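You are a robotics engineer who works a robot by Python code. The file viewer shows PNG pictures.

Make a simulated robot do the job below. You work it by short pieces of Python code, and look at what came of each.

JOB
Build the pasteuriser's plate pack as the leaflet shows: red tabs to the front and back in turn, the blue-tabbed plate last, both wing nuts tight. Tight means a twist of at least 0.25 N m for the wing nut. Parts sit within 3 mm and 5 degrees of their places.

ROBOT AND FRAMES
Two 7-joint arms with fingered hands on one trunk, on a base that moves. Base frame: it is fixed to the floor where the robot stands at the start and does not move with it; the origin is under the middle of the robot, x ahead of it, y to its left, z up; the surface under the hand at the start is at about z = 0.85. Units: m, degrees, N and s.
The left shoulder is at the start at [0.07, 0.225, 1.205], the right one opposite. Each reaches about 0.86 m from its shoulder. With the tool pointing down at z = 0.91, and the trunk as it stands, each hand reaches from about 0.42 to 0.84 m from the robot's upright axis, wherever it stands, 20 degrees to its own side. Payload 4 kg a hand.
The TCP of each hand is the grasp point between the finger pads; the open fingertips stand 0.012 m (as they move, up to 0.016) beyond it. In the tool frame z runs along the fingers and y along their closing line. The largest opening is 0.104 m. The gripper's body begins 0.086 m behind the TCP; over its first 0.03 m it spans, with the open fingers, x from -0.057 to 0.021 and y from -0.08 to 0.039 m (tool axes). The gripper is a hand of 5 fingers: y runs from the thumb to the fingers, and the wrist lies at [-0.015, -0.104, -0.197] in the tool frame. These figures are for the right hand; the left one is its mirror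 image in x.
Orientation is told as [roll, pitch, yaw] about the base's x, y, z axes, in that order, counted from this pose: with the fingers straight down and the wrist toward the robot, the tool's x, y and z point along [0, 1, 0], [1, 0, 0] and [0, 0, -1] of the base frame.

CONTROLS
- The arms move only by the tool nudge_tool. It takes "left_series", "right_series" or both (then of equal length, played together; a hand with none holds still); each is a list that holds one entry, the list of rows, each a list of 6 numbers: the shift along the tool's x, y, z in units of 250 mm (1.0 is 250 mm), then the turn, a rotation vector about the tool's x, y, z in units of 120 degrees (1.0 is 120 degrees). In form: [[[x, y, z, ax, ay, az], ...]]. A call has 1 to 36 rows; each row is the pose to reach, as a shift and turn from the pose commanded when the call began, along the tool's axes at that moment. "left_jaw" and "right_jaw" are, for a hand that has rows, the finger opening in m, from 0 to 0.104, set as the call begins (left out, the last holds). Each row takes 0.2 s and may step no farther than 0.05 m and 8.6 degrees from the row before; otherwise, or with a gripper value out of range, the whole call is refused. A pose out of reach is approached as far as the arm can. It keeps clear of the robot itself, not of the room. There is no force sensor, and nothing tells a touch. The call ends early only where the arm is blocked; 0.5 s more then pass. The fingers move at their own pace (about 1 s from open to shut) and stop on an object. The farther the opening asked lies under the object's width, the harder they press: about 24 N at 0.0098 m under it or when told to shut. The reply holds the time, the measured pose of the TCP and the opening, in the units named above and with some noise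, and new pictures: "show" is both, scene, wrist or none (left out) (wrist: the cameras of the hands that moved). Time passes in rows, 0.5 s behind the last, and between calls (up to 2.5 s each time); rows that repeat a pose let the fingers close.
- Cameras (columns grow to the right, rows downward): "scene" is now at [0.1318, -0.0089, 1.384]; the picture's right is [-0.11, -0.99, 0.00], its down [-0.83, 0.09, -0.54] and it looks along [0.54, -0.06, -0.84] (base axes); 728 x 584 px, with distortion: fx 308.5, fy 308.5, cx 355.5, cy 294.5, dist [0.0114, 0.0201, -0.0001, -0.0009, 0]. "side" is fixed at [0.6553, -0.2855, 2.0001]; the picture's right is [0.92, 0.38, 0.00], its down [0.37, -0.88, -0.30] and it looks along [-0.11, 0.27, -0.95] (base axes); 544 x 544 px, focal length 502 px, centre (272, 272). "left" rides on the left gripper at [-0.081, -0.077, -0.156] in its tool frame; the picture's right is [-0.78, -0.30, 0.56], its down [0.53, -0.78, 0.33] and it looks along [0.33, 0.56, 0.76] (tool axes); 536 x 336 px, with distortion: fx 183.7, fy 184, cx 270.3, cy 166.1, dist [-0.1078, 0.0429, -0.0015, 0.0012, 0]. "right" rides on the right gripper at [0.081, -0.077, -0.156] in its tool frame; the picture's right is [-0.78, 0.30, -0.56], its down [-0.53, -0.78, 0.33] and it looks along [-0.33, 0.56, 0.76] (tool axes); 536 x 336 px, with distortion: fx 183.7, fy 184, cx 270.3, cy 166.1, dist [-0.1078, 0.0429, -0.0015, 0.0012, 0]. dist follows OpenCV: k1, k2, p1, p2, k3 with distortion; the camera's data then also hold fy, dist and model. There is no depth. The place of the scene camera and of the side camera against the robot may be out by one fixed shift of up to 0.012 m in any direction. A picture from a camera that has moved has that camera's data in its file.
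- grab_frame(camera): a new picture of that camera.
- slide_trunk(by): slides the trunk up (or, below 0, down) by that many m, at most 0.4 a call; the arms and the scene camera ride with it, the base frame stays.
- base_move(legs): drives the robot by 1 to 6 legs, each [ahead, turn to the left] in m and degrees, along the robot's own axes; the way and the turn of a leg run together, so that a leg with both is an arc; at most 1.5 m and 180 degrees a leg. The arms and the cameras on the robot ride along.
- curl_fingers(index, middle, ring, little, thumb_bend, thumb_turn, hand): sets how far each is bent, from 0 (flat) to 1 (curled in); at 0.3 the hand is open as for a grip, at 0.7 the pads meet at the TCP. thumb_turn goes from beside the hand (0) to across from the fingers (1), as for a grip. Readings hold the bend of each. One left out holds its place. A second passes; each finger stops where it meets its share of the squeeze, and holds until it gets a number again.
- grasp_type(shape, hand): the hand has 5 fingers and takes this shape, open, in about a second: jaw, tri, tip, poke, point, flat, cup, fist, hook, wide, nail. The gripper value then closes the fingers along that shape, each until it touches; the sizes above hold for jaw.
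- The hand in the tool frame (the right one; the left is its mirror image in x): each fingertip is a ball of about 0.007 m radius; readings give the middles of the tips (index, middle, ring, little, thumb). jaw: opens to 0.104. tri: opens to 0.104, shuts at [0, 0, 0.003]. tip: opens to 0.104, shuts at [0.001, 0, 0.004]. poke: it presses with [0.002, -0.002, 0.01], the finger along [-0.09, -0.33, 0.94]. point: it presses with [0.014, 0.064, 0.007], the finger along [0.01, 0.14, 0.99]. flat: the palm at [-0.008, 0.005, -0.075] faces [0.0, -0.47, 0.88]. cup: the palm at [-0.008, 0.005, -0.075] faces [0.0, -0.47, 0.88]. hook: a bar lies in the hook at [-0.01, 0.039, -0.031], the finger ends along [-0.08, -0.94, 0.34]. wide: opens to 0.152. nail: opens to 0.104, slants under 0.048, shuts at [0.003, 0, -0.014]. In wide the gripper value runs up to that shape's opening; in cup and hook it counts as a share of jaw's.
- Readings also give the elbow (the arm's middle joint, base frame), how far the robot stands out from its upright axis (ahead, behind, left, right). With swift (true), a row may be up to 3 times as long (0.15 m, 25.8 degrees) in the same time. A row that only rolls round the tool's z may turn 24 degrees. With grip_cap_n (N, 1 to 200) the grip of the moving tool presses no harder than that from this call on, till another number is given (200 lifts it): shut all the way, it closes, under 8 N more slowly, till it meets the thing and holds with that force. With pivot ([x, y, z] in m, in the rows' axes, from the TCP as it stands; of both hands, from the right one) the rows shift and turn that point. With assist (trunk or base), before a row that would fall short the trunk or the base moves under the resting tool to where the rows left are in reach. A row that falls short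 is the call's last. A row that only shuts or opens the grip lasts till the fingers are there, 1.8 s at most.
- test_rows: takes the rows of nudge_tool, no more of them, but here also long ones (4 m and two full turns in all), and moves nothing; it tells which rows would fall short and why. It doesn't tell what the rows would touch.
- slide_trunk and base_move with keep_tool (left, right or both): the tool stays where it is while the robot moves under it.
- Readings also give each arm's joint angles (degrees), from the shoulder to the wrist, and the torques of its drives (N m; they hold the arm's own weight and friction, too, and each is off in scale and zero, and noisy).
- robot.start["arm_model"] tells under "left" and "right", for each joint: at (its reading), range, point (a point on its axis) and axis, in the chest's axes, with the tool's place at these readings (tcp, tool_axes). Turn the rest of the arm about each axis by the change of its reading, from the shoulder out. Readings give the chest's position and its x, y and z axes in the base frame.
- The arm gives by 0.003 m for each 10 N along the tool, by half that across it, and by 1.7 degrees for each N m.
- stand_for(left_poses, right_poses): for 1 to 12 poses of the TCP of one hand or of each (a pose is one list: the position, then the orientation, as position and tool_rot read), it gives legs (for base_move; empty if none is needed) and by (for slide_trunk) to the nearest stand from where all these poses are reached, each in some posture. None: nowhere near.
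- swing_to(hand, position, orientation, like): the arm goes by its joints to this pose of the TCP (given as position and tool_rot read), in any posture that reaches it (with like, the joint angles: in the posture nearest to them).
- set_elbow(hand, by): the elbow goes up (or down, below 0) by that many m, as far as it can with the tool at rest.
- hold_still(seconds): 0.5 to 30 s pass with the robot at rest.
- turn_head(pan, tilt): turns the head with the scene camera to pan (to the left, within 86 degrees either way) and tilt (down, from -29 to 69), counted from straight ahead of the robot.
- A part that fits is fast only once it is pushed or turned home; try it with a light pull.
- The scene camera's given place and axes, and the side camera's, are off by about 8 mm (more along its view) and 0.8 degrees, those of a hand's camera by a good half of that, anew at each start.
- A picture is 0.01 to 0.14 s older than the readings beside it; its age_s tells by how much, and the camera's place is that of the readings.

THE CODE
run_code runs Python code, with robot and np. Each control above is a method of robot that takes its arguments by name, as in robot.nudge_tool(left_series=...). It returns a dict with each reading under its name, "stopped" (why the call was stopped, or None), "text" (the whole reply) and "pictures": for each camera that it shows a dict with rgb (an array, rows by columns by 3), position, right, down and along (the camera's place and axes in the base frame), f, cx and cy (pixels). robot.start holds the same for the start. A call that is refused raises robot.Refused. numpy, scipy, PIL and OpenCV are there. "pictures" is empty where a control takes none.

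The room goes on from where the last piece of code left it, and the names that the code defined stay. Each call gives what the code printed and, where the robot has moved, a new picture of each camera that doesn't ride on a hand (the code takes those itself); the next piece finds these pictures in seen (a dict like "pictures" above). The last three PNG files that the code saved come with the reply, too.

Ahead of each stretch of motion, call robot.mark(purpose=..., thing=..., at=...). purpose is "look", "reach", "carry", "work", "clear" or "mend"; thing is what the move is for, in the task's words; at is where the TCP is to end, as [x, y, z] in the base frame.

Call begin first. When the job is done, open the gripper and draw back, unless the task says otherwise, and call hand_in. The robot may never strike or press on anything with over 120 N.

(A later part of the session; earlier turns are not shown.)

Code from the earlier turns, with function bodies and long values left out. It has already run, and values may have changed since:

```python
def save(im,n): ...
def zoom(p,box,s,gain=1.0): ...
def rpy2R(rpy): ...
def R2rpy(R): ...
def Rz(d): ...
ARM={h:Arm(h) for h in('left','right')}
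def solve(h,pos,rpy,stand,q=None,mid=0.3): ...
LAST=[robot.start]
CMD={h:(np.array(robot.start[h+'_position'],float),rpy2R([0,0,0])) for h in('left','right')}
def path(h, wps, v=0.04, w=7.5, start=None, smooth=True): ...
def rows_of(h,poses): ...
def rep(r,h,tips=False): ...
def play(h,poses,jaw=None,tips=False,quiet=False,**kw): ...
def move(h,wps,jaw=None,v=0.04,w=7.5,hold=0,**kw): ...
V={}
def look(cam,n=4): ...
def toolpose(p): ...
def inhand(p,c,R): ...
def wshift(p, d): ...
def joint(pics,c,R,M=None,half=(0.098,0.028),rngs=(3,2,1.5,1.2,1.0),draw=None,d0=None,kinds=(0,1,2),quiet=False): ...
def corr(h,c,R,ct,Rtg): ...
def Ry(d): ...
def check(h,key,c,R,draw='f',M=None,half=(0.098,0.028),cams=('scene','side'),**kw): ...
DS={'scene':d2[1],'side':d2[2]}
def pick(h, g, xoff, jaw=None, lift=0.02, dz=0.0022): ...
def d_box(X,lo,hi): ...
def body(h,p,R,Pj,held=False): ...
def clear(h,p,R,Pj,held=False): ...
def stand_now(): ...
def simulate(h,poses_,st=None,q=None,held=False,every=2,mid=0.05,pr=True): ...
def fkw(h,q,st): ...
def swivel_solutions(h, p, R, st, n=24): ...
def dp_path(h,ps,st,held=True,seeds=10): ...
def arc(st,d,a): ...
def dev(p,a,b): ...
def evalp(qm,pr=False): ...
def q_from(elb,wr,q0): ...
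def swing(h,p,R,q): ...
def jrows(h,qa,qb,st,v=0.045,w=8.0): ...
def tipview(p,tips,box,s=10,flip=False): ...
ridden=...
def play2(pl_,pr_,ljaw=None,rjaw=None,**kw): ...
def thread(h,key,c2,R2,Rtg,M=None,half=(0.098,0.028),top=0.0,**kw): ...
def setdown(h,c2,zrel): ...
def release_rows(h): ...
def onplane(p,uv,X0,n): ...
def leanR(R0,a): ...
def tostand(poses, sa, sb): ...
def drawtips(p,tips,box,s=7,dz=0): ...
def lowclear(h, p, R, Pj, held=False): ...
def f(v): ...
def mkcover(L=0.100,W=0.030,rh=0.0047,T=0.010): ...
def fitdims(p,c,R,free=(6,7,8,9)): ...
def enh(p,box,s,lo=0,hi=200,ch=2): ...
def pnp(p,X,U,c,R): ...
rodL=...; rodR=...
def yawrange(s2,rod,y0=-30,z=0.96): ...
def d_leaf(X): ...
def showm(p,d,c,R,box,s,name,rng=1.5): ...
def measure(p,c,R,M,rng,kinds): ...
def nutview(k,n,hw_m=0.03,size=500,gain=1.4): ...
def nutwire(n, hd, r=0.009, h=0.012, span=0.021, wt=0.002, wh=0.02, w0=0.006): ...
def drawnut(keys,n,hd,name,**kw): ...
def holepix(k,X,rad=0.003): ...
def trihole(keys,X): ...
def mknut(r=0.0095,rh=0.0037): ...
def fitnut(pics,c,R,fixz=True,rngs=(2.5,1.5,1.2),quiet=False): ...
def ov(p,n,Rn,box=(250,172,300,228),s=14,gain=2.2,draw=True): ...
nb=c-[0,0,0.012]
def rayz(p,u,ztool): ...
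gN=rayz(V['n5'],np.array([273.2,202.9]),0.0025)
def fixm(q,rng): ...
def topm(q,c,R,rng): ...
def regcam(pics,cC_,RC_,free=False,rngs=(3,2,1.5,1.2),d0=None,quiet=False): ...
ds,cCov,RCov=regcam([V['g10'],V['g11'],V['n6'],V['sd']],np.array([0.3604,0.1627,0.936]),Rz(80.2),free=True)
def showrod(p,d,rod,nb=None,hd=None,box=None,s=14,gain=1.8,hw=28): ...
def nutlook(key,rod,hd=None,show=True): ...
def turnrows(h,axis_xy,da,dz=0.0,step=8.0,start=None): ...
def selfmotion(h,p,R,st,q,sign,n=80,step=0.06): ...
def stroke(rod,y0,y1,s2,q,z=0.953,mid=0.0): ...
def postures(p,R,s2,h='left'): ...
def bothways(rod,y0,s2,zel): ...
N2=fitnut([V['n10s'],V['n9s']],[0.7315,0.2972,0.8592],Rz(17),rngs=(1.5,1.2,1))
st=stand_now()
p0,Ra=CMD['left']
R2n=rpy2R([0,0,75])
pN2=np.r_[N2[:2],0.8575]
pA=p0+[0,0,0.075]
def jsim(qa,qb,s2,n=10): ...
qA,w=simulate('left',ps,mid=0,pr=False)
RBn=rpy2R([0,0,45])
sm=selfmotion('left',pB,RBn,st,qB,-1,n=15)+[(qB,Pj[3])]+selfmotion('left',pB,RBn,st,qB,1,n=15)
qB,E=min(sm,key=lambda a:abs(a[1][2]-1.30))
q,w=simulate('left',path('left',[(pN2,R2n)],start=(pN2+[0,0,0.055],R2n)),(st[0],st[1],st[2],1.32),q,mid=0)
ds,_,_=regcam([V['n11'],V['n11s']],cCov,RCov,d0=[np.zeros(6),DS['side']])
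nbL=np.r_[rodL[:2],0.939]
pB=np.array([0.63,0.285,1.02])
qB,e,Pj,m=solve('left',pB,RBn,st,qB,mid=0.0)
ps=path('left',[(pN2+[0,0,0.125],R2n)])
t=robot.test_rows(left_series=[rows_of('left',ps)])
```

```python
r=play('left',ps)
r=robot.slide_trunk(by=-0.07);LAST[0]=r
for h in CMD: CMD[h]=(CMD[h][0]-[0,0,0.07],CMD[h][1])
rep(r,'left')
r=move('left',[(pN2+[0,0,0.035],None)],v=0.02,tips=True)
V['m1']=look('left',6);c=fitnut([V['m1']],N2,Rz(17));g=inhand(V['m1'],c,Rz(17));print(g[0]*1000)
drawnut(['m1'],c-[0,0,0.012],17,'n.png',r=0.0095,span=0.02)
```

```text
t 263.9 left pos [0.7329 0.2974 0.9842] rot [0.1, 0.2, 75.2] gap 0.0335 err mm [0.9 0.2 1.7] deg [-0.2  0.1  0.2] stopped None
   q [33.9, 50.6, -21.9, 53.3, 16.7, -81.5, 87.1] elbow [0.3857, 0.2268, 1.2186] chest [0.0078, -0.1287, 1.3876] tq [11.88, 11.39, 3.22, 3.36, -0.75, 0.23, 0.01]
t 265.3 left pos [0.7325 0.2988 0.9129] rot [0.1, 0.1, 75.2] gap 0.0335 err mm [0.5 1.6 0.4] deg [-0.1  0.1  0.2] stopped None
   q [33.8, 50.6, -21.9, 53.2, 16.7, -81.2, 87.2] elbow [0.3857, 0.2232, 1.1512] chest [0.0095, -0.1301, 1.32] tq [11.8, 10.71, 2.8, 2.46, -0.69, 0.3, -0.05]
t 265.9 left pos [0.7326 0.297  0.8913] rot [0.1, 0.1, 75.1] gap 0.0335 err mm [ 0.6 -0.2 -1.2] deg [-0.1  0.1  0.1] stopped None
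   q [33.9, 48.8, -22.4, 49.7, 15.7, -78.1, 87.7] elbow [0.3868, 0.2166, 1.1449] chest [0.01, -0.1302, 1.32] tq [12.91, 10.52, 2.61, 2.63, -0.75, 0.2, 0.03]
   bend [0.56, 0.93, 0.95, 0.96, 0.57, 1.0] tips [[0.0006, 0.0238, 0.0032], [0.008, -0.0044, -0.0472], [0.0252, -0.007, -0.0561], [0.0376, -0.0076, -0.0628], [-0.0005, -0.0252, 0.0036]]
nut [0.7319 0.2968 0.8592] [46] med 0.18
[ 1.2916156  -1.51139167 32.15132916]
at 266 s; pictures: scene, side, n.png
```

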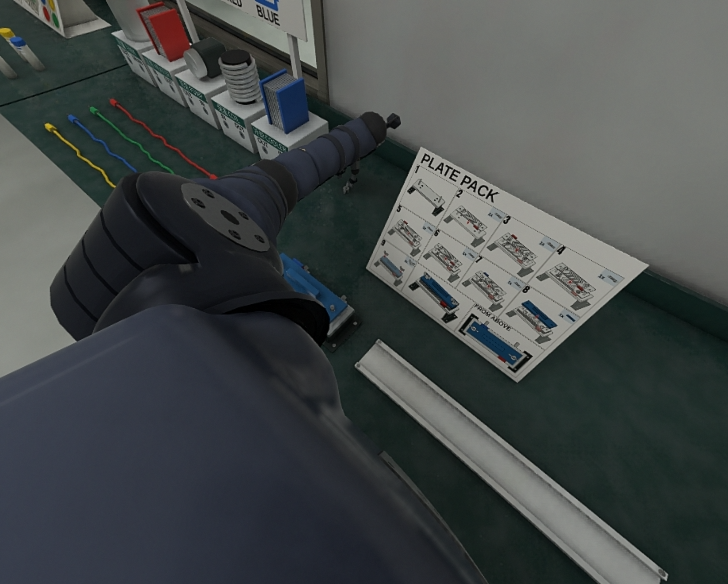

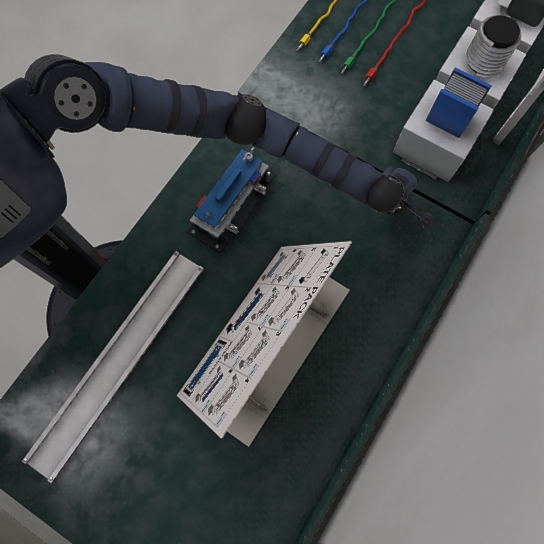

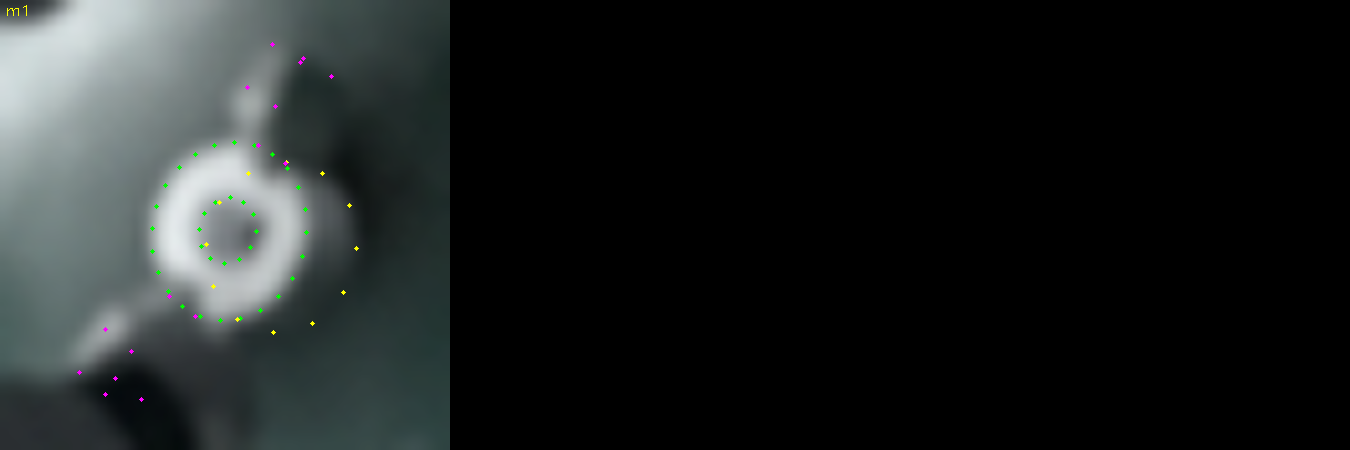

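```python
p0,Rt=CMD['left'];p1=p0+Rt@np.array([g[0][0]+0.001,g[0][1]+0.0005,0]);p1[2]=p0[2]-0.0295;print(p1)
r=move('left',[(p1+[0,0,0.010],None,0.012),(p1,None,0.005)],tips=True)
V['m2']=look('left',8)
pt,Rt_=toolpose(V['m2'])
save(np.hstack([ov(V['m2'],pt+Rt_@gN-[0,0,0.012],17),ov(V['n2'],nb,-8)]),'z.png')
```

```text
[0.72954933 0.29680973 0.863     ]
t 267.1 left pos [0.7289 0.2959 0.8632] rot [0.1, 0.1, 75.1] gap 0.0335 err mm [-0.6 -0.9  0.2] deg [-0.1  0.1  0.1] stopped None
   q [33.9, 46.4, -22.9, 44.9, 14.2, -73.9, 88.6] elbow [0.3896, 0.2062, 1.1399] chest [0.0096, -0.1302, 1.32] tq [12.99, 10.05, 2.49, 2.29, -0.7, 0.2, -0.05]
   bend [0.56, 0.93, 0.95, 0.96, 0.57, 1.0] tips [[0.0006, 0.0238, 0.0032], [0.008, -0.0044, -0.0472], [0.0252, -0.007, -0.0561], [0.0376, -0.0076, -0.0628], [-0.0005, -0.0252, 0.0036]]
at 267 s; pictures: scene, side, z.png
```

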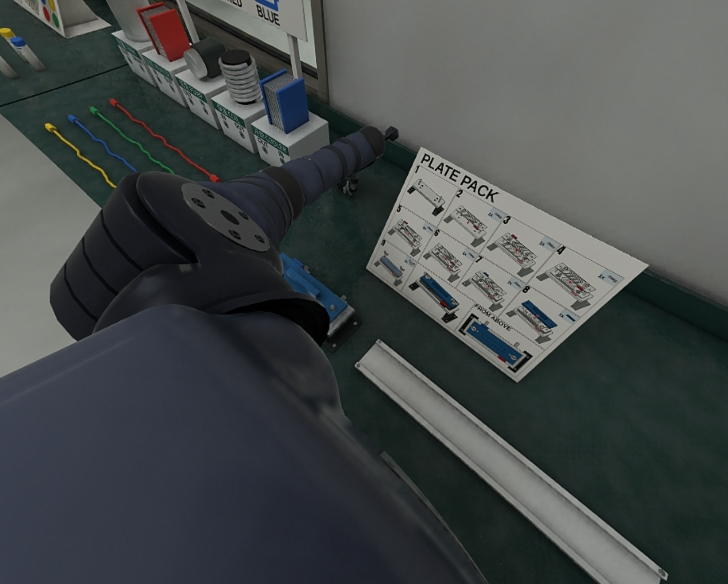

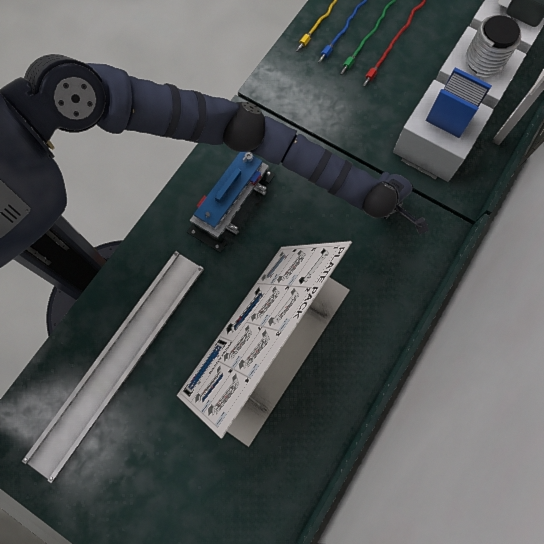

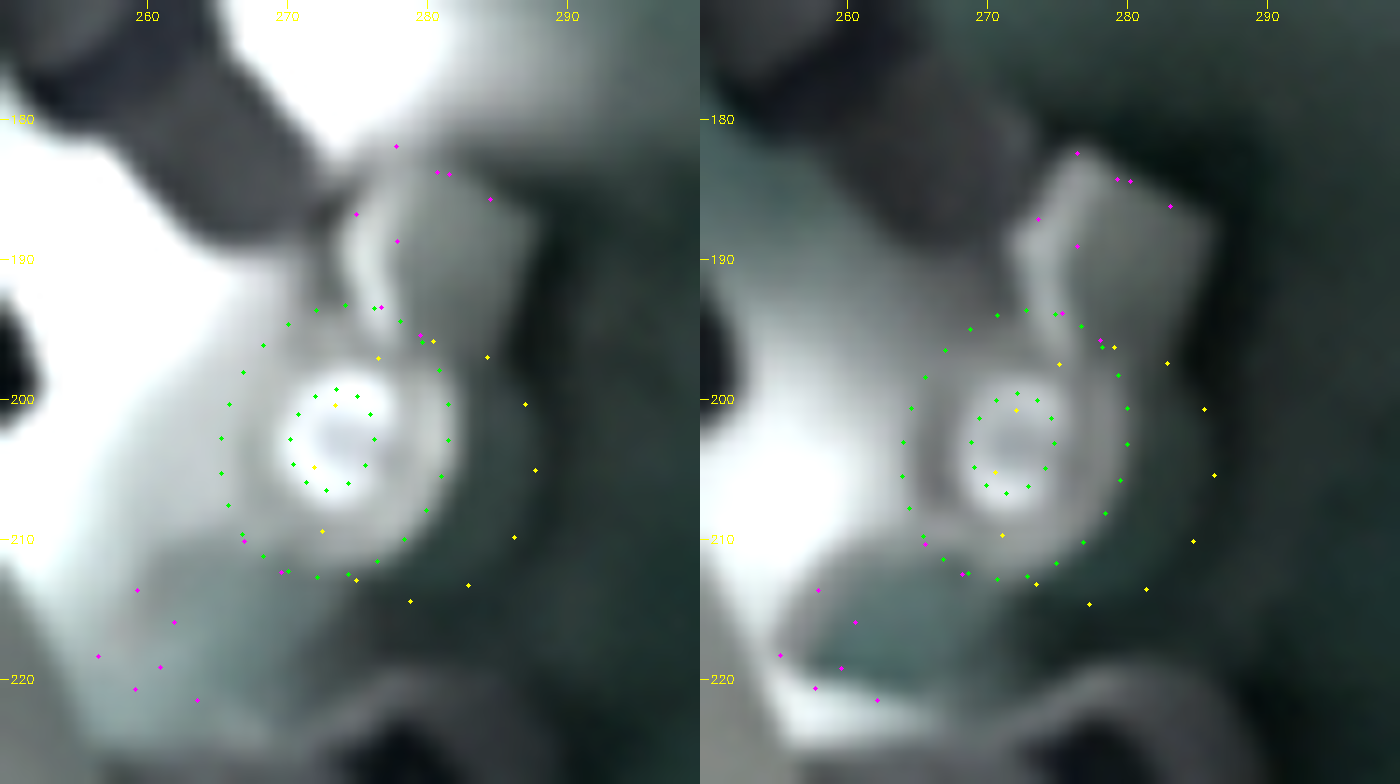

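```python
p0,Rt=CMD['left'];p1=p0-[0,0,0.0018]
r=move('left',[(p1,None)],jaw=0.0,hold=3,tips=True,grip_cap_n=12)
V['m3']=look('left',6)
if 0.006<r['left_finger_gap']<0.02:
    robot.mark(purpose='carry',thing='second wing nut',at=[float(rodR[0]),float(rodR[1]),0.955])
    r=move('left',[(p1+[0,0,0.024],None,0.008)],tips=True)
V['m4']=look('left',8);pt,Rt_=toolpose(V['m4'])
save(np.hstack([ov(V['m3'],nb,-8,draw=False),ov(V['m4'],pt+Rt_@gN-[0,0,0.012],11)]),'z.png')
```

```text
t 268.3 left pos [0.7291 0.2963 0.8627] rot [0.0, 0.0, 75.0] gap 0.0128 err mm [-0.4 -0.5  1.5] deg [0. 0. 0.] stopped None
   q [34.0, 46.3, -23.0, 44.5, 14.0, -73.7, 88.7] elbow [0.3866, 0.205, 1.1343] chest [0.0093, -0.1304, 1.32] tq [11.7, 8.71, 1.41, 2.02, -0.14, 0.16, -0.15]
   bend [0.64, 0.93, 0.96, 0.97, 0.65, 1.0] tips [[0.0008, 0.0124, 0.0037], [0.0083, -0.0044, -0.0477], [0.0252, -0.007, -0.0561], [0.0359, -0.0079, -0.063], [-0.0003, -0.0139, 0.0035]]
t 269.5 left pos [0.7296 0.2981 0.8848] rot [0.1, 0.2, 75.1] gap 0.0118 err mm [ 0.1  1.3 -0.4] deg [-0.2  0.1  0.1] stopped None
   q [33.0, 48.3, -21.8, 49.5, 15.1, -77.5, 88.0] elbow [0.386, 0.2156, 1.1411] chest [0.0097, -0.1301, 1.32] tq [12.97, 11.02, 2.79, 2.98, -0.64, 0.12, -0.04]
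   bend [0.65, 1.0, 1.0, 1.0, 0.65, 1.0] tips [[-0.0003, 0.0134, 0.0047], [0.0076, -0.0029, -0.0585], [0.0259, -0.0065, -0.0646], [0.0369, -0.0048, -0.0715], [0.0003, -0.0133, 0.0029]]
at 270 s; pictures: scene, side, z.png
```

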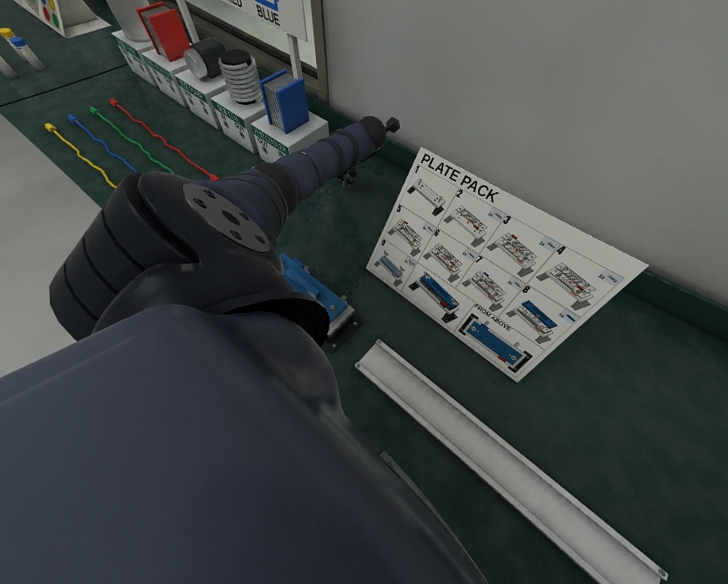

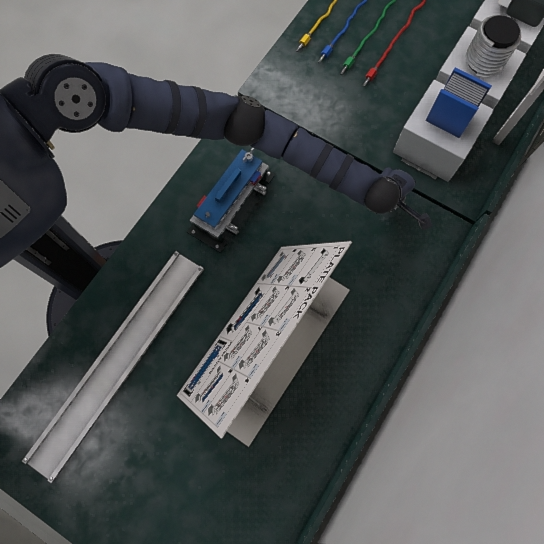

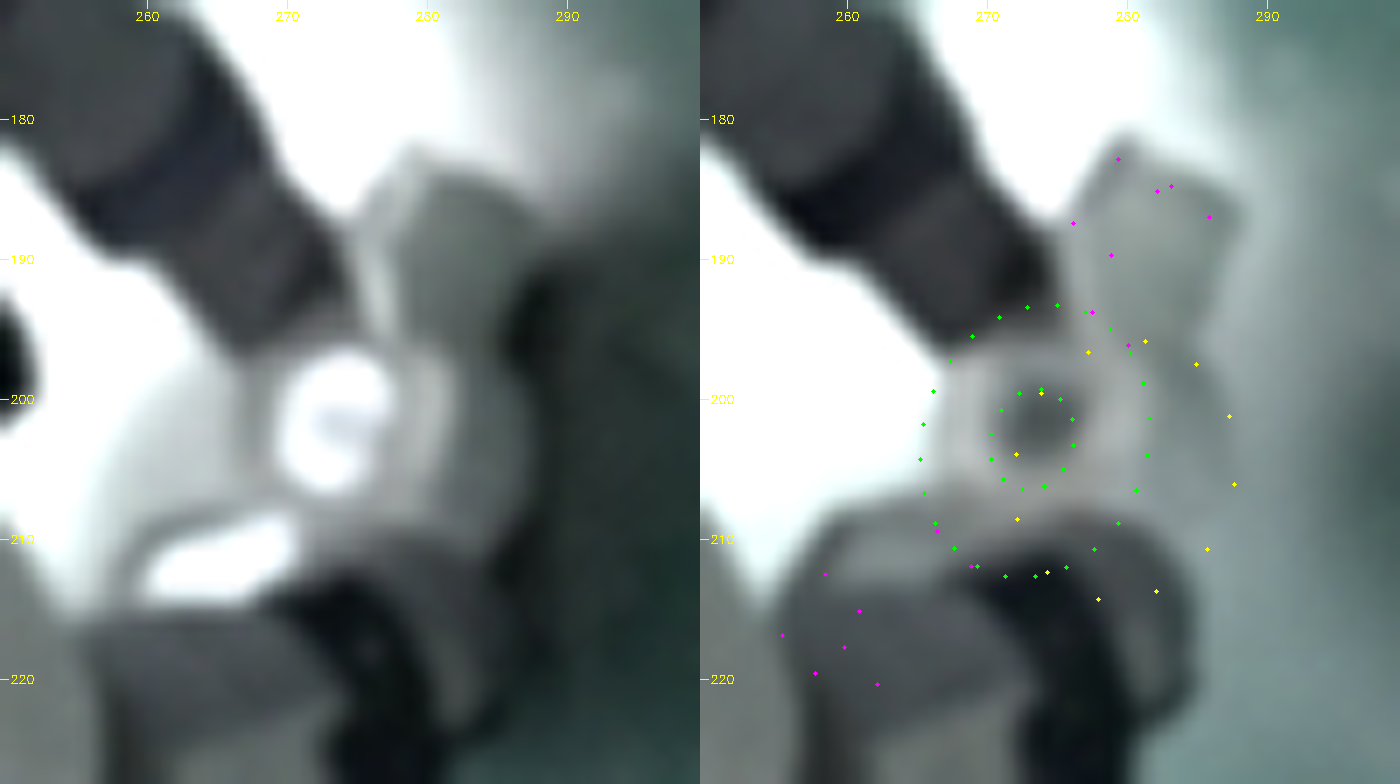

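```python
gN=rayz(V['m4'],np.array([273.5,201.7]),0.0025);print(gN*1000)
ps=path('left',[((0.715,0.295,0.93),None,0.025),((0.62,0.27,1.0),[0,0,45],0.035)])
q,w=simulate('left',ps,mid=0,pr=False);print(w,np.degrees(q).round())
s2=arc(stand_now(),0,48);q2,e,Pj,m=solve('left',*ps[-1],s2,q,mid=0.0);print(e,np.degrees(q2).round())
r=play('left',ps)
r=robot.base_move(legs=[[0,48]],keep_tool='left');LAST[0]=r;print(r['stopped'],r['text'][-260:]);ridden('right');rep(r,'left',True);rep(r,'right')
r=robot.turn_head(pan=5,tilt=62);LAST[0]=r;DS['scene']=np.zeros(6)
```

```text
[-1.80244278  0.9516646   2.5       ]
69 [-34.  76.  22. 105.  38. -76.  85.]
0.26540475300222066 [-66. 147.  49.  75.  67. -51. 100.]
t 271.5 left pos [0.6216 0.2717 1.    ] rot [0.0, 0.1, 44.8] gap 0.0116 err mm [1.6 1.7 0. ] deg [-0.1  0.1 -0.2] stopped None
   q [-32.2, 75.4, 21.4, 104.2, 37.9, -75.8, 84.3] elbow [0.2655, 0.3542, 1.2465] chest [0.01, -0.1303, 1.3197] tq [6.37, 11.7, 6.38, 0.0, -0.63, 0.18, -0.04]
None 5]
robot x, y, heading: [0.0065, -0.1284, -21.5]
stands out: [0.46, 0.27, 0.648, 0.594]
chest position: [0.0098, -0.13, 1.3197]
chest axes: [[0.93, -0.3677, -0.0002], [0.3677, 0.93, -0.0003], [0.0003, 0.0002, 1.0]]
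head pan, tilt: [54.9, 60.0]
cut short: leg 1
t 272.9 left pos [0.6222 0.272  1.0006] rot [0.1, 0.0, 45.0] gap 0.0108 err mm [2.2 2.  0.6] deg [ 0.1  0.1 -0. ] stopped None
   q [-25.0, 82.4, 9.2, 103.3, 41.1, -72.5, 89.5] elbow [0.2779, 0.3553, 1.2758] chest [0.0098, -0.13, 1.3197] tq [6.64, 12.13, 6.45, -0.14, -0.64, 0.11, -0.09]
   bend [0.65, 1.0, 1.0, 1.0, 0.66, 1.0] tips [[-0.0003, 0.0134, 0.0047], [0.0082, -0.0019, -0.0599], [0.0258, -0.0057, -0.0649], [0.0369, -0.0048, -0.0715], [-0.001, -0.0138, 0.0034]]
t 272.9 right pos [ 0.1702 -0.7016  1.1449] rot [-0.3, 0.2, -26.8] gap 0.0596 err mm [-0.1  0.3 -0.1] deg [-0.2  0.3 -0. ] stopped None
   q [88.3, 114.4, -84.2, 128.4, 79.5, -58.5, 22.9] elbow [-0.2313, -0.6074, 1.3254] chest [0.0098, -0.13, 1.3197] tq [0.02, -2.28, 9.87, 1.88, 0.01, 1.12, -0.23]
at 274 s; pictures: scene, side
```

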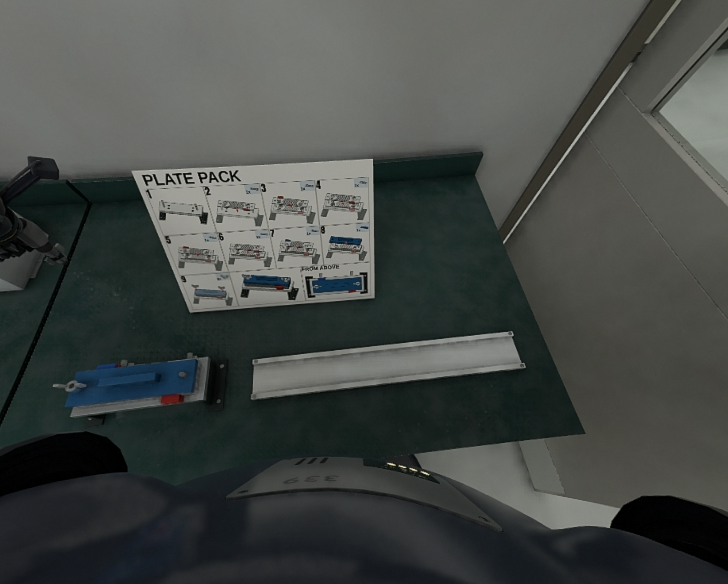

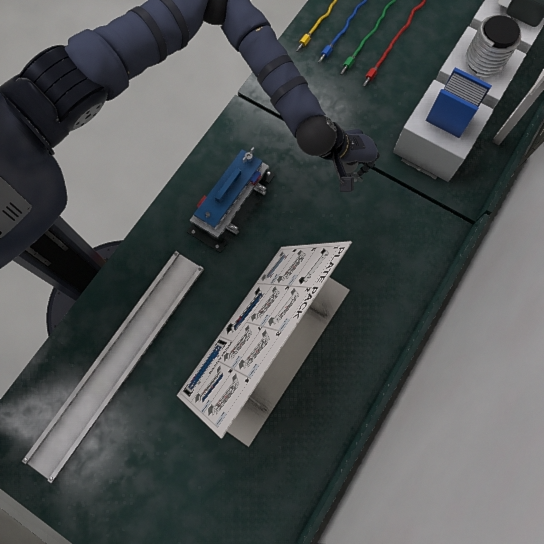

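```python
from PIL import Image
for c in ['scene','side','left']:
    r=robot.grab_frame(camera=c)
    Image.fromarray(r['pictures'][c]['rgb']).resize((r['pictures'][c]['rgb'].shape[1]*3//2,r['pictures'][c]['rgb'].shape[0]*3//2)).save(c+'_now.png')
```

```text
at 274 s; pictures: scene_now.png, side_now.png, left_now.png
```

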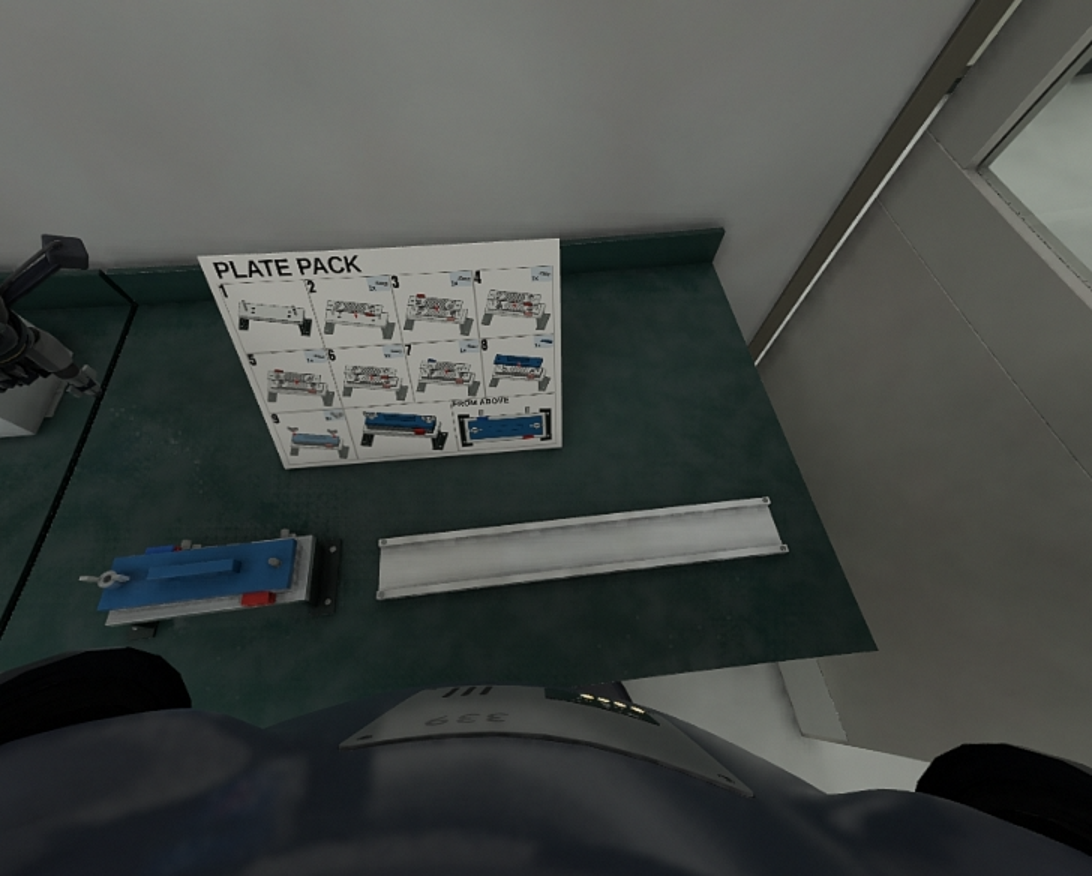

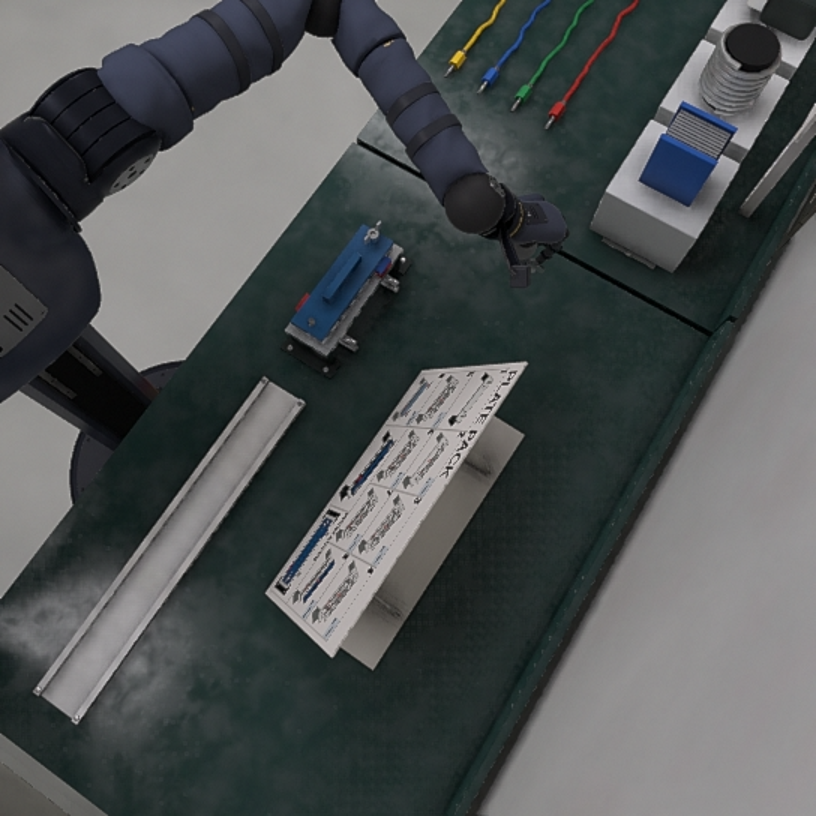

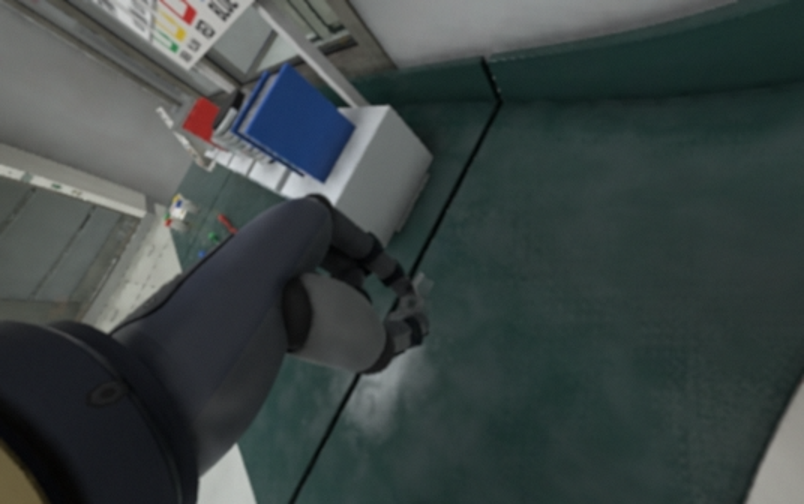

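```python
print(np.degrees(ARM['left'].lim).round())
st=stand_now();print(st)
for yaw in (10,-10,-30):
    ps=path('left',[((0.45,0.17,1.01),[0,0,(45+yaw)/2]),((rodR[0],rodR[1],0.995),[0,0,yaw])])
    print('yaw',yaw,len(ps))
    q,w=simulate('left',ps,every=4,mid=0.02)
    print(np.degrees(q).round())
    for hd in np.arange(-21.5,26,7.75):
        q,e,Pj,m=solve('left',ps[-1][0],ps[-1][1],(st[0],st[1],hd,st[3]),q,mid=0.0)
        print('   ',hd,np.degrees(q).round(),round(e,4),Pj[3].round(2))
```

```text
[[ -66.  170.]
 [ -23.  147.]
 [-147.  147.]
 [   2.  144.]
 [-164.  164.]
 [-115.  115.]
 [-172.  172.]]
(0.0096, -0.1302, np.float64(-21.592868665655548), 1.3197)
yaw 10 9
0 [0.586 0.25  1.002] [ 0.  0. 42.] err 0.000 marg 31(j4) elb [0.24 0.36 1.23] {'leaf': (89, 'hand17'), 'wall': (294, 'hand1'), 'cooler': (172, 'hand1')}
4 [0.45 0.17 1.01] [ 0.  0. 27.] err 0.000 marg 0(j4) elb [0.12 0.33 1.14] {'leaf': (138, 'hand0'), 'wall': (407, 'hand1'), 'cooler': (311, 'hand1')}
8 [0.346 0.079 0.995] [ 0.  0. 10.] err 0.158 marg 0(j4) elb [-0.03  0.26  1.13] {'leaf': (175, 'hand1'), 'wall': (487, 'hand1'), 'cooler': (450, 'hand10')}
[-56.  20.  17. 144.  -0. -80.  45.]
    -21.5 [-56.  21.  16. 144.  -0. -80.  45.] 0.1571 [-0.03  0.26  1.13]
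    -13.75 [-38.  25.   4. 144.  -2. -90.  41.] 0.1179 [-0.    0.25  1.07]
    -6.0 [-23.  25.  -7. 144.  -3. -96.  37.] 0.0767 [0.02 0.23 1.04]
    1.75 [-12.  22. -17. 144.  -4. -99.  34.] 0.0366 [0.02 0.21 1.01]
    9.5 [  -3.   18.  -25.  144.   -4. -100.   30.] 0.0 [0.03 0.2  1.  ]
    17.25 [   3.   14.  -32.  138.   -4. -100.   27.] 0.0001 [0.02 0.18 1.  ]
    25.0 [   8.   10.  -38.  133.   -3. -100.   25.] 0.0 [0.02 0.17 1.  ]
yaw -10 9
0 [0.586 0.25  1.002] [ 0.  0. 40.] err 0.000 marg 30(j4) elb [0.23 0.36 1.22] {'leaf': (91, 'hand17'), 'wall': (293, 'hand1'), 'cooler': (172, 'hand1')}
4 [0.45 0.17 1.01] [ 0.  0. 18.] err 0.000 marg 0(j4) elb [0.09 0.32 1.13] {'leaf': (132, 'hand0'), 'wall': (402, 'hand1'), 'cooler': (315, 'hand1')}
8 [0.346 0.079 0.995] [  0.   0. -10.] err 0.128 marg 0(j4) elb [-0.05  0.21  1.12] {'leaf': (173, 'hand1'), 'wall': (484, 'hand1'), 'cooler': (446, 'hand10')}
[-55.  11.  30. 144.  24. -71.  12.]
    -21.5 [-55.  11.  30. 144.  24. -71.  12.] 0.1282 [-0.05  0.21  1.12]
    -13.75 [-41.  18.  18. 144.  20. -81.  13.] 0.1026 [-0.03  0.22  1.07]
    -6.0 [-27.  21.   6. 144.  17. -88.  12.] 0.0686 [-0.01  0.22  1.04]
    1.75 [-15.  20.  -5. 144.  15. -92.  11.] 0.0314 [0.01 0.21 1.02]
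    9.5 [ -6.  18. -15. 143.  14. -94.   9.] 0.0 [0.01 0.2  1.  ]
    17.25 [  2.  14. -23. 138.  13. -95.   7.] 0.0001 [0.01 0.18 1.  ]
    25.0 [  7.  10. -30. 132.  13. -95.   4.] 0.0 [0.01 0.17 1.  ]
yaw -30 10
0 [0.586 0.25  1.002] [ 0.  0. 38.] err 0.000 marg 30(j4) elb [0.23 0.36 1.22] {'leaf': (94, 'hand17'), 'wall': (292, 'hand1'), 'cooler': (173, 'hand1')}
4 [0.45 0.17 1.01] [0. 0. 8.] err 0.000 marg 2(j4) elb [0.08 0.31 1.12] {'leaf': (128, 'hand0'), 'wall': (399, 'hand1'), 'cooler': (317, 'hand10')}
8 [0.367 0.097 0.998] [  0.   0. -22.] err 0.061 marg 0(j4) elb [-0.01  0.23  1.1 ] {'leaf': (160, 'hand1'), 'wall': (468, 'hand1'), 'cooler': (421, 'hand10')}
9 [0.346 0.079 0.995] [  0.   0. -30.] err 0.076 marg 0(j4) elb [-0.03  0.21  1.1 ] {'leaf': (175, 'hand1'), 'wall': (487, 'hand1'), 'cooler': (449, 'hand10')}
[-49.  11.  39. 144.  47. -75. -14.]
    -21.5 [-49.  11.  39. 144.  47. -75. -14.] 0.0758 [-0.03  0.21  1.1 ]
    -13.75 [-37.  18.  27. 144.  41. -81. -10.] 0.0602 [-0.01  0.22  1.06]
    -6.0 [-25.  23.  14. 144.  38. -86.  -8.] 0.0348 [0.01 0.23 1.04]
    1.75 [-14.  24.   2. 144.  35. -90.  -7.] 0.0037 [0.02 0.23 1.02]
    9.5 [ -4.  22. -10. 140.  33. -92.  -8.] 0.0001 [0.02 0.22 1.01]
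    17.25 [  5.  18. -19. 134.  32. -94.  -9.] 0.0001 [0.02 0.21 1.01]
    25.0 [ 11.  14. -27. 128.  32. -94. -12.] 0.0 [0.02 0.2  1.01]
at 274 s; pictures: none, as the robot has not moved
```

```python
robot.mark(purpose='carry',thing='second wing nut',at=[float(rodR[0]),float(rodR[1]),0.968])
r=robot.base_move(legs=[[0,44]]);LAST[0]=r
print(r['text'])
ridden('left');ridden('right');DS['scene']=np.zeros(6)
print(CMD['left'][0],R2rpy(CMD['left'][1]),stand_now())
```

```text
time: 277.0
left_position: [0.1669, 0.5853, 0.9996]
left_tool_rot: [0.1, 0.0, 89.3]
left_finger_gap: 0.0124
left_shape: tip
left_bend: [0.66, 1.0, 1.0, 1.0, 0.65, 1.0]
left_fingertips: [[-0.0007, 0.0118, 0.004], [0.0082, -0.0019, -0.0599], [0.0258, -0.0057, -0.0649], [0.0369, -0.0048, -0.0715], [-0.0015, -0.0131, 0.0029]]
left_joint angles: [-24.9, 82.3, 9.3, 103.2, 41.1, -72.5, 89.3]
left_joint torques: [7.44, 13.0, 5.86, -0.41, -0.65, 0.08, -0.02]
left_elbow: [-0.1405, 0.4076, 1.2726]
right_position: [0.5241, -0.4269, 1.1443]
right_tool_rot: [-0.2, 0.3, 17.5]
right_finger_gap: 0.0596
right_shape: nail
right_bend: [0.5, 0.93, 0.95, 0.96, 0.38, 1.0]
right_fingertips: [[-0.0002, 0.0374, -0.0051], [-0.0089, -0.0039, -0.0468], [-0.0249, -0.0069, -0.0549], [-0.0364, -0.009, -0.0624], [0.0004, -0.0378, -0.006]]
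right_joint angles: [88.2, 114.4, -84.1, 128.4, 79.5, -58.5, 22.9]
right_joint torques: [1.04, -1.88, 9.44, 1.85, -0.04, 1.27, -0.17]
right_elbow: [0.1673, -0.6409, 1.3267]
trunk travel left (down, up): [-0.815, 0.125]
robot x, y, heading: [0.0069, -0.1308, 22.7]
stands out: [0.46, 0.27, 0.648, 0.594]
chest position: [0.0098, -0.1304, 1.3197]
chest axes: [[0.9224, 0.3863, -0.0001], [-0.3863, 0.9224, 0.0002], [0.0002, -0.0002, 1.0]]
head pan, tilt: [5.0, 62.0]
[0.1667047  0.58541515 1.        ] [ 0.          0.         89.36157248] (0.0098, -0.1304, np.float64(22.72387631017479), 1.3197)
at 277 s; pictures: scene, side
```

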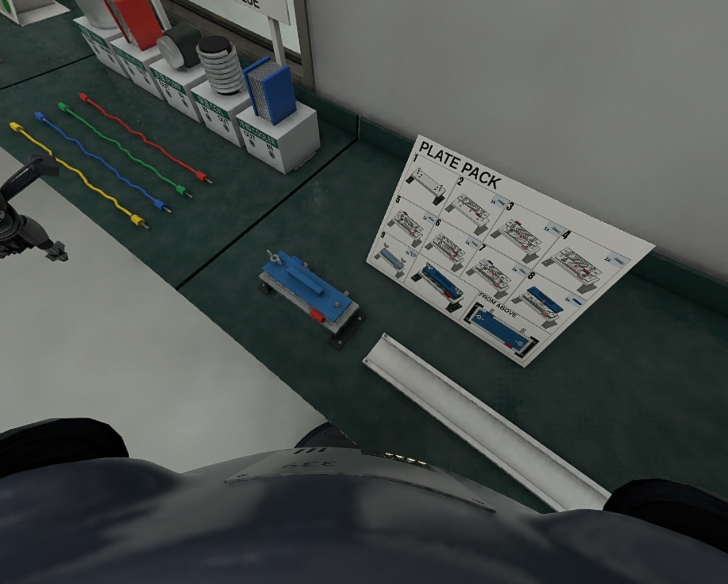

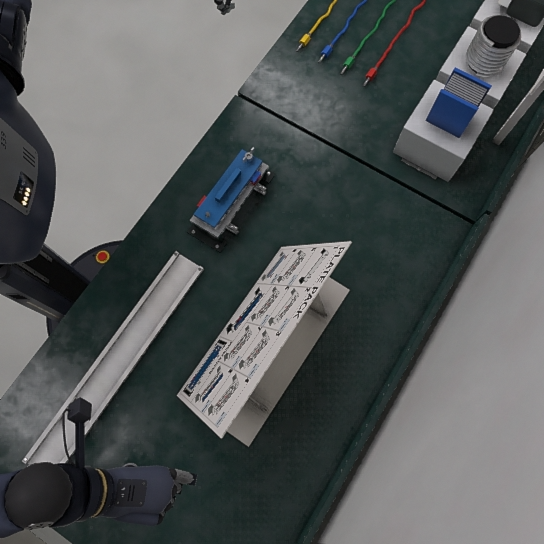

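```python
st=stand_now()
Rh=rpy2R([0,0,20]);ph=np.r_[rodR[:2],0.972]-np.r_[(Rh@gN)[:2],0]
ps=path('left',[((0.30,0.46,1.01),[0,0,68]),((0.375,0.28,1.015),[0,0,42]),((0.365,0.13,1.005),[0,0,24]),(ph+[0,0,0.012],Rh,0.03),(ph,Rh,0.012)])
print(len(ps))
q,w=simulate('left',ps,every=2,mid=0.02);print(np.degrees(q).round())
t=robot.test_rows(left_series=[rows_of('left',ps)]);print(t['text'])
for zel in (1.05,1.1,1.15,1.2,1.25):
    print(zel,bothways(rodR,0,st,zel),bothways(rodL,0,st,zel))
```

```text
17
0 [0.193 0.56  1.002] [ 0.  0. 85.] err 0.000 marg 37(j4) elb [-0.13  0.41  1.28] {'leaf': (508, 'hand17'), 'wall': (664, 'hand17'), 'cooler': (427, 'hand17')}
2 [0.247 0.51  1.006] [ 0.  0. 77.] err 0.000 marg 33(j6) elb [-0.1   0.41  1.22] {'leaf': (443, 'hand17'), 'wall': (614, 'hand17'), 'cooler': (392, 'hand17')}
4 [0.3  0.46 1.01] [ 0.  0. 68.] err 0.000 marg 28(j6) elb [-0.06  0.4   1.19] {'leaf': (382, 'hand17'), 'wall': (566, 'hand17'), 'cooler': (363, 'hand1')}
6 [0.33  0.388 1.012] [ 0.  0. 58.] err 0.000 marg 24(j4) elb [-0.03  0.4   1.17] {'leaf': (328, 'hand17'), 'wall': (542, 'hand17'), 'cooler': (322, 'hand1')}
8 [0.36  0.316 1.014] [ 0.  0. 47.] err 0.000 marg 21(j4) elb [0.01 0.39 1.16] {'leaf': (286, 'hand17'), 'wall': (520, 'hand17'), 'cooler': (300, 'hand1')}
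10 [0.372 0.243 1.012] [ 0.  0. 38.] err 0.000 marg 17(j4) elb [0.04 0.38 1.15] {'leaf': (240, 'hand0'), 'wall': (501, 'hand1'), 'cooler': (317, 'hand1')}
12 [0.368 0.168 1.007] [ 0.  0. 28.] err 0.000 marg 13(j4) elb [0.08 0.37 1.14] {'leaf': (194, 'hand0'), 'wall': (488, 'hand1'), 'cooler': (366, 'hand1')}
14 [0.355 0.105 0.994] [ 0.  0. 22.] err 0.000 marg 11(j4) elb [0.11 0.35 1.13] {'leaf': (176, 'hand1'), 'wall': (487, 'hand1'), 'cooler': (419, 'hand1')}
16 [0.344 0.08  0.972] [ 0.  0. 20.] err 0.000 marg 12(j4) elb [0.11 0.34 1.12] {'leaf': (169, 'hand1'), 'wall': (492, 'hand1'), 'cooler': (444, 'hand1')}
[ 45.  34. -79. 132.  14. -98.  81.]
every row is in reach
left fingertips at the last pose, as now bent (base frame): [[0.356, 0.082, 0.968], [0.34, 0.086, 1.031], [0.331, 0.101, 1.037], [0.327, 0.112, 1.043], [0.332, 0.074, 0.969]]
1.05 ('range 40..-176', 'j6 -112..-62', 'j4max 130', 'step 10', 'elbz 1.01..1.16') ('range 80..-120', 'j6 -111..-69', 'j4max 120', 'step 9', 'elbz 1.00..1.13')
1.1 ('range 40..-200', 'j6 -111..-50', 'j4max 130', 'step 12', 'elbz 1.05..1.21') ('range 72..-136', 'j6 -112..-59', 'j4max 120', 'step 11', 'elbz 1.03..1.16')
1.15 ('range 40..-200', 'j6 -110..-35', 'j4max 130', 'step 15', 'elbz 1.10..1.26') ('range 64..-152', 'j6 -111..-49', 'j4max 120', 'step 13', 'elbz 1.07..1.19')
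1.2 ('range 40..-200', 'j6 -107..-13', 'j4max 130', 'step 25', 'elbz 1.15..1.35') ('range 72..-200', 'j6 -111..-40', 'j4max 120', 'step 15', 'elbz 1.12..1.23')
1.25 ('range 48..-56', 'j6 -108..-9', 'j4max 130', 'step 9', 'elbz 1.19..1.38') ('range 80..-200', 'j6 -110..-29', 'j4max 120', 'step 18', 'elbz 1.17..1.28')
at 277 s; pictures: scene, side
```

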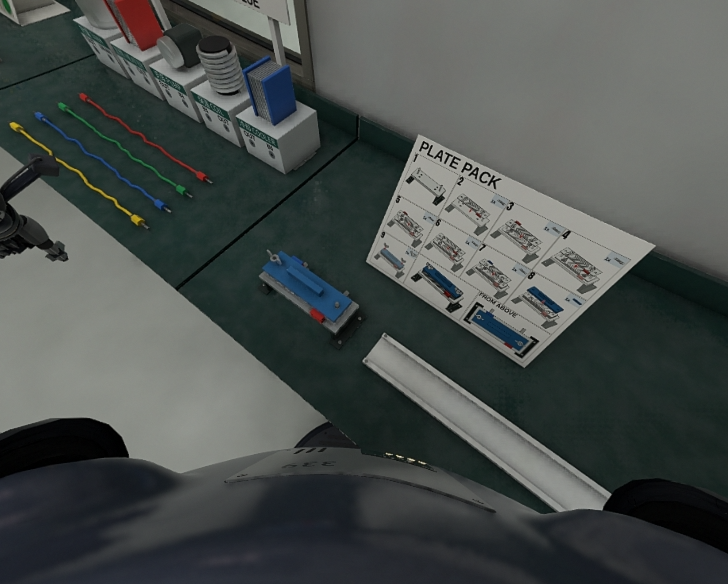

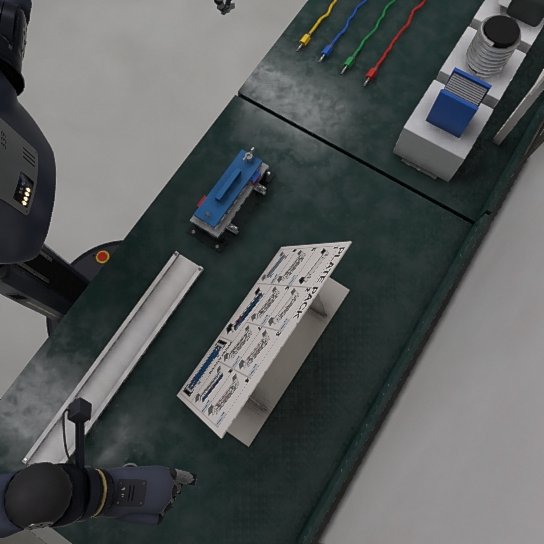

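```python
ph[2]=0.970
ps=path('left',[((0.30,0.46,1.01),[0,0,68]),((0.375,0.28,1.015),[0,0,42]),((0.365,0.13,1.005),[0,0,24]),(ph+[0,0,0.014],Rh,0.03),(ph,Rh,0.008)])
r=play('left',ps,tips=True)
pt,Rt=nutlook('n2h',rodR)
print(R2rpy(Rt))
save(np.hstack([ov(V['n2h'],pt,Rt,draw=False),ov(V['n2h'],pt,Rt,draw=False,box=(220,150,330,260),s=7)[:784]]) if False else zoom(V['n2h'],(220,150,330,260),8,2.0),'z.png')
```

```text
t 281.0 left pos [0.3427 0.0797 0.9704] rot [-0.1, 0.0, 19.8] gap 0.0115 err mm [-1.6 -0.3  0.4] deg [-0.1 -0.  -0.2] stopped None
   q [27.3, 28.4, -62.4, 131.3, 4.8, -100.1, 64.6] elbow [0.0673, 0.2902, 1.0582] chest [0.0096, -0.1304, 1.3197] tq [9.05, -0.63, 2.78, 3.65, -0.65, 0.37, 0.01]
   bend [0.65, 1.0, 1.0, 1.0, 0.66, 1.0] tips [[-0.0009, 0.0127, 0.0042], [0.0082, -0.0019, -0.0599], [0.0258, -0.0057, -0.0649], [0.0369, -0.0048, -0.0715], [-0.0002, -0.0122, 0.0011]]
   left (67, 0.1, 12, 0.69) [ 0.3  0.2 -0.9] [ 0.01 -0.01  0.01]
   side (80, 0.19, 39, 0.09) [ 0.3  0.9 -0.5] [-0.01  0.   -0.01]
tool [0.3447 0.0805 0.968 ] nut top if still in grip [0.3462 0.0791 0.9655] offset [0.4 0.5]
[ 0.02579439 -0.04413544 19.91016626]
at 281 s; pictures: scene, side, n2h.png, z.png
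```

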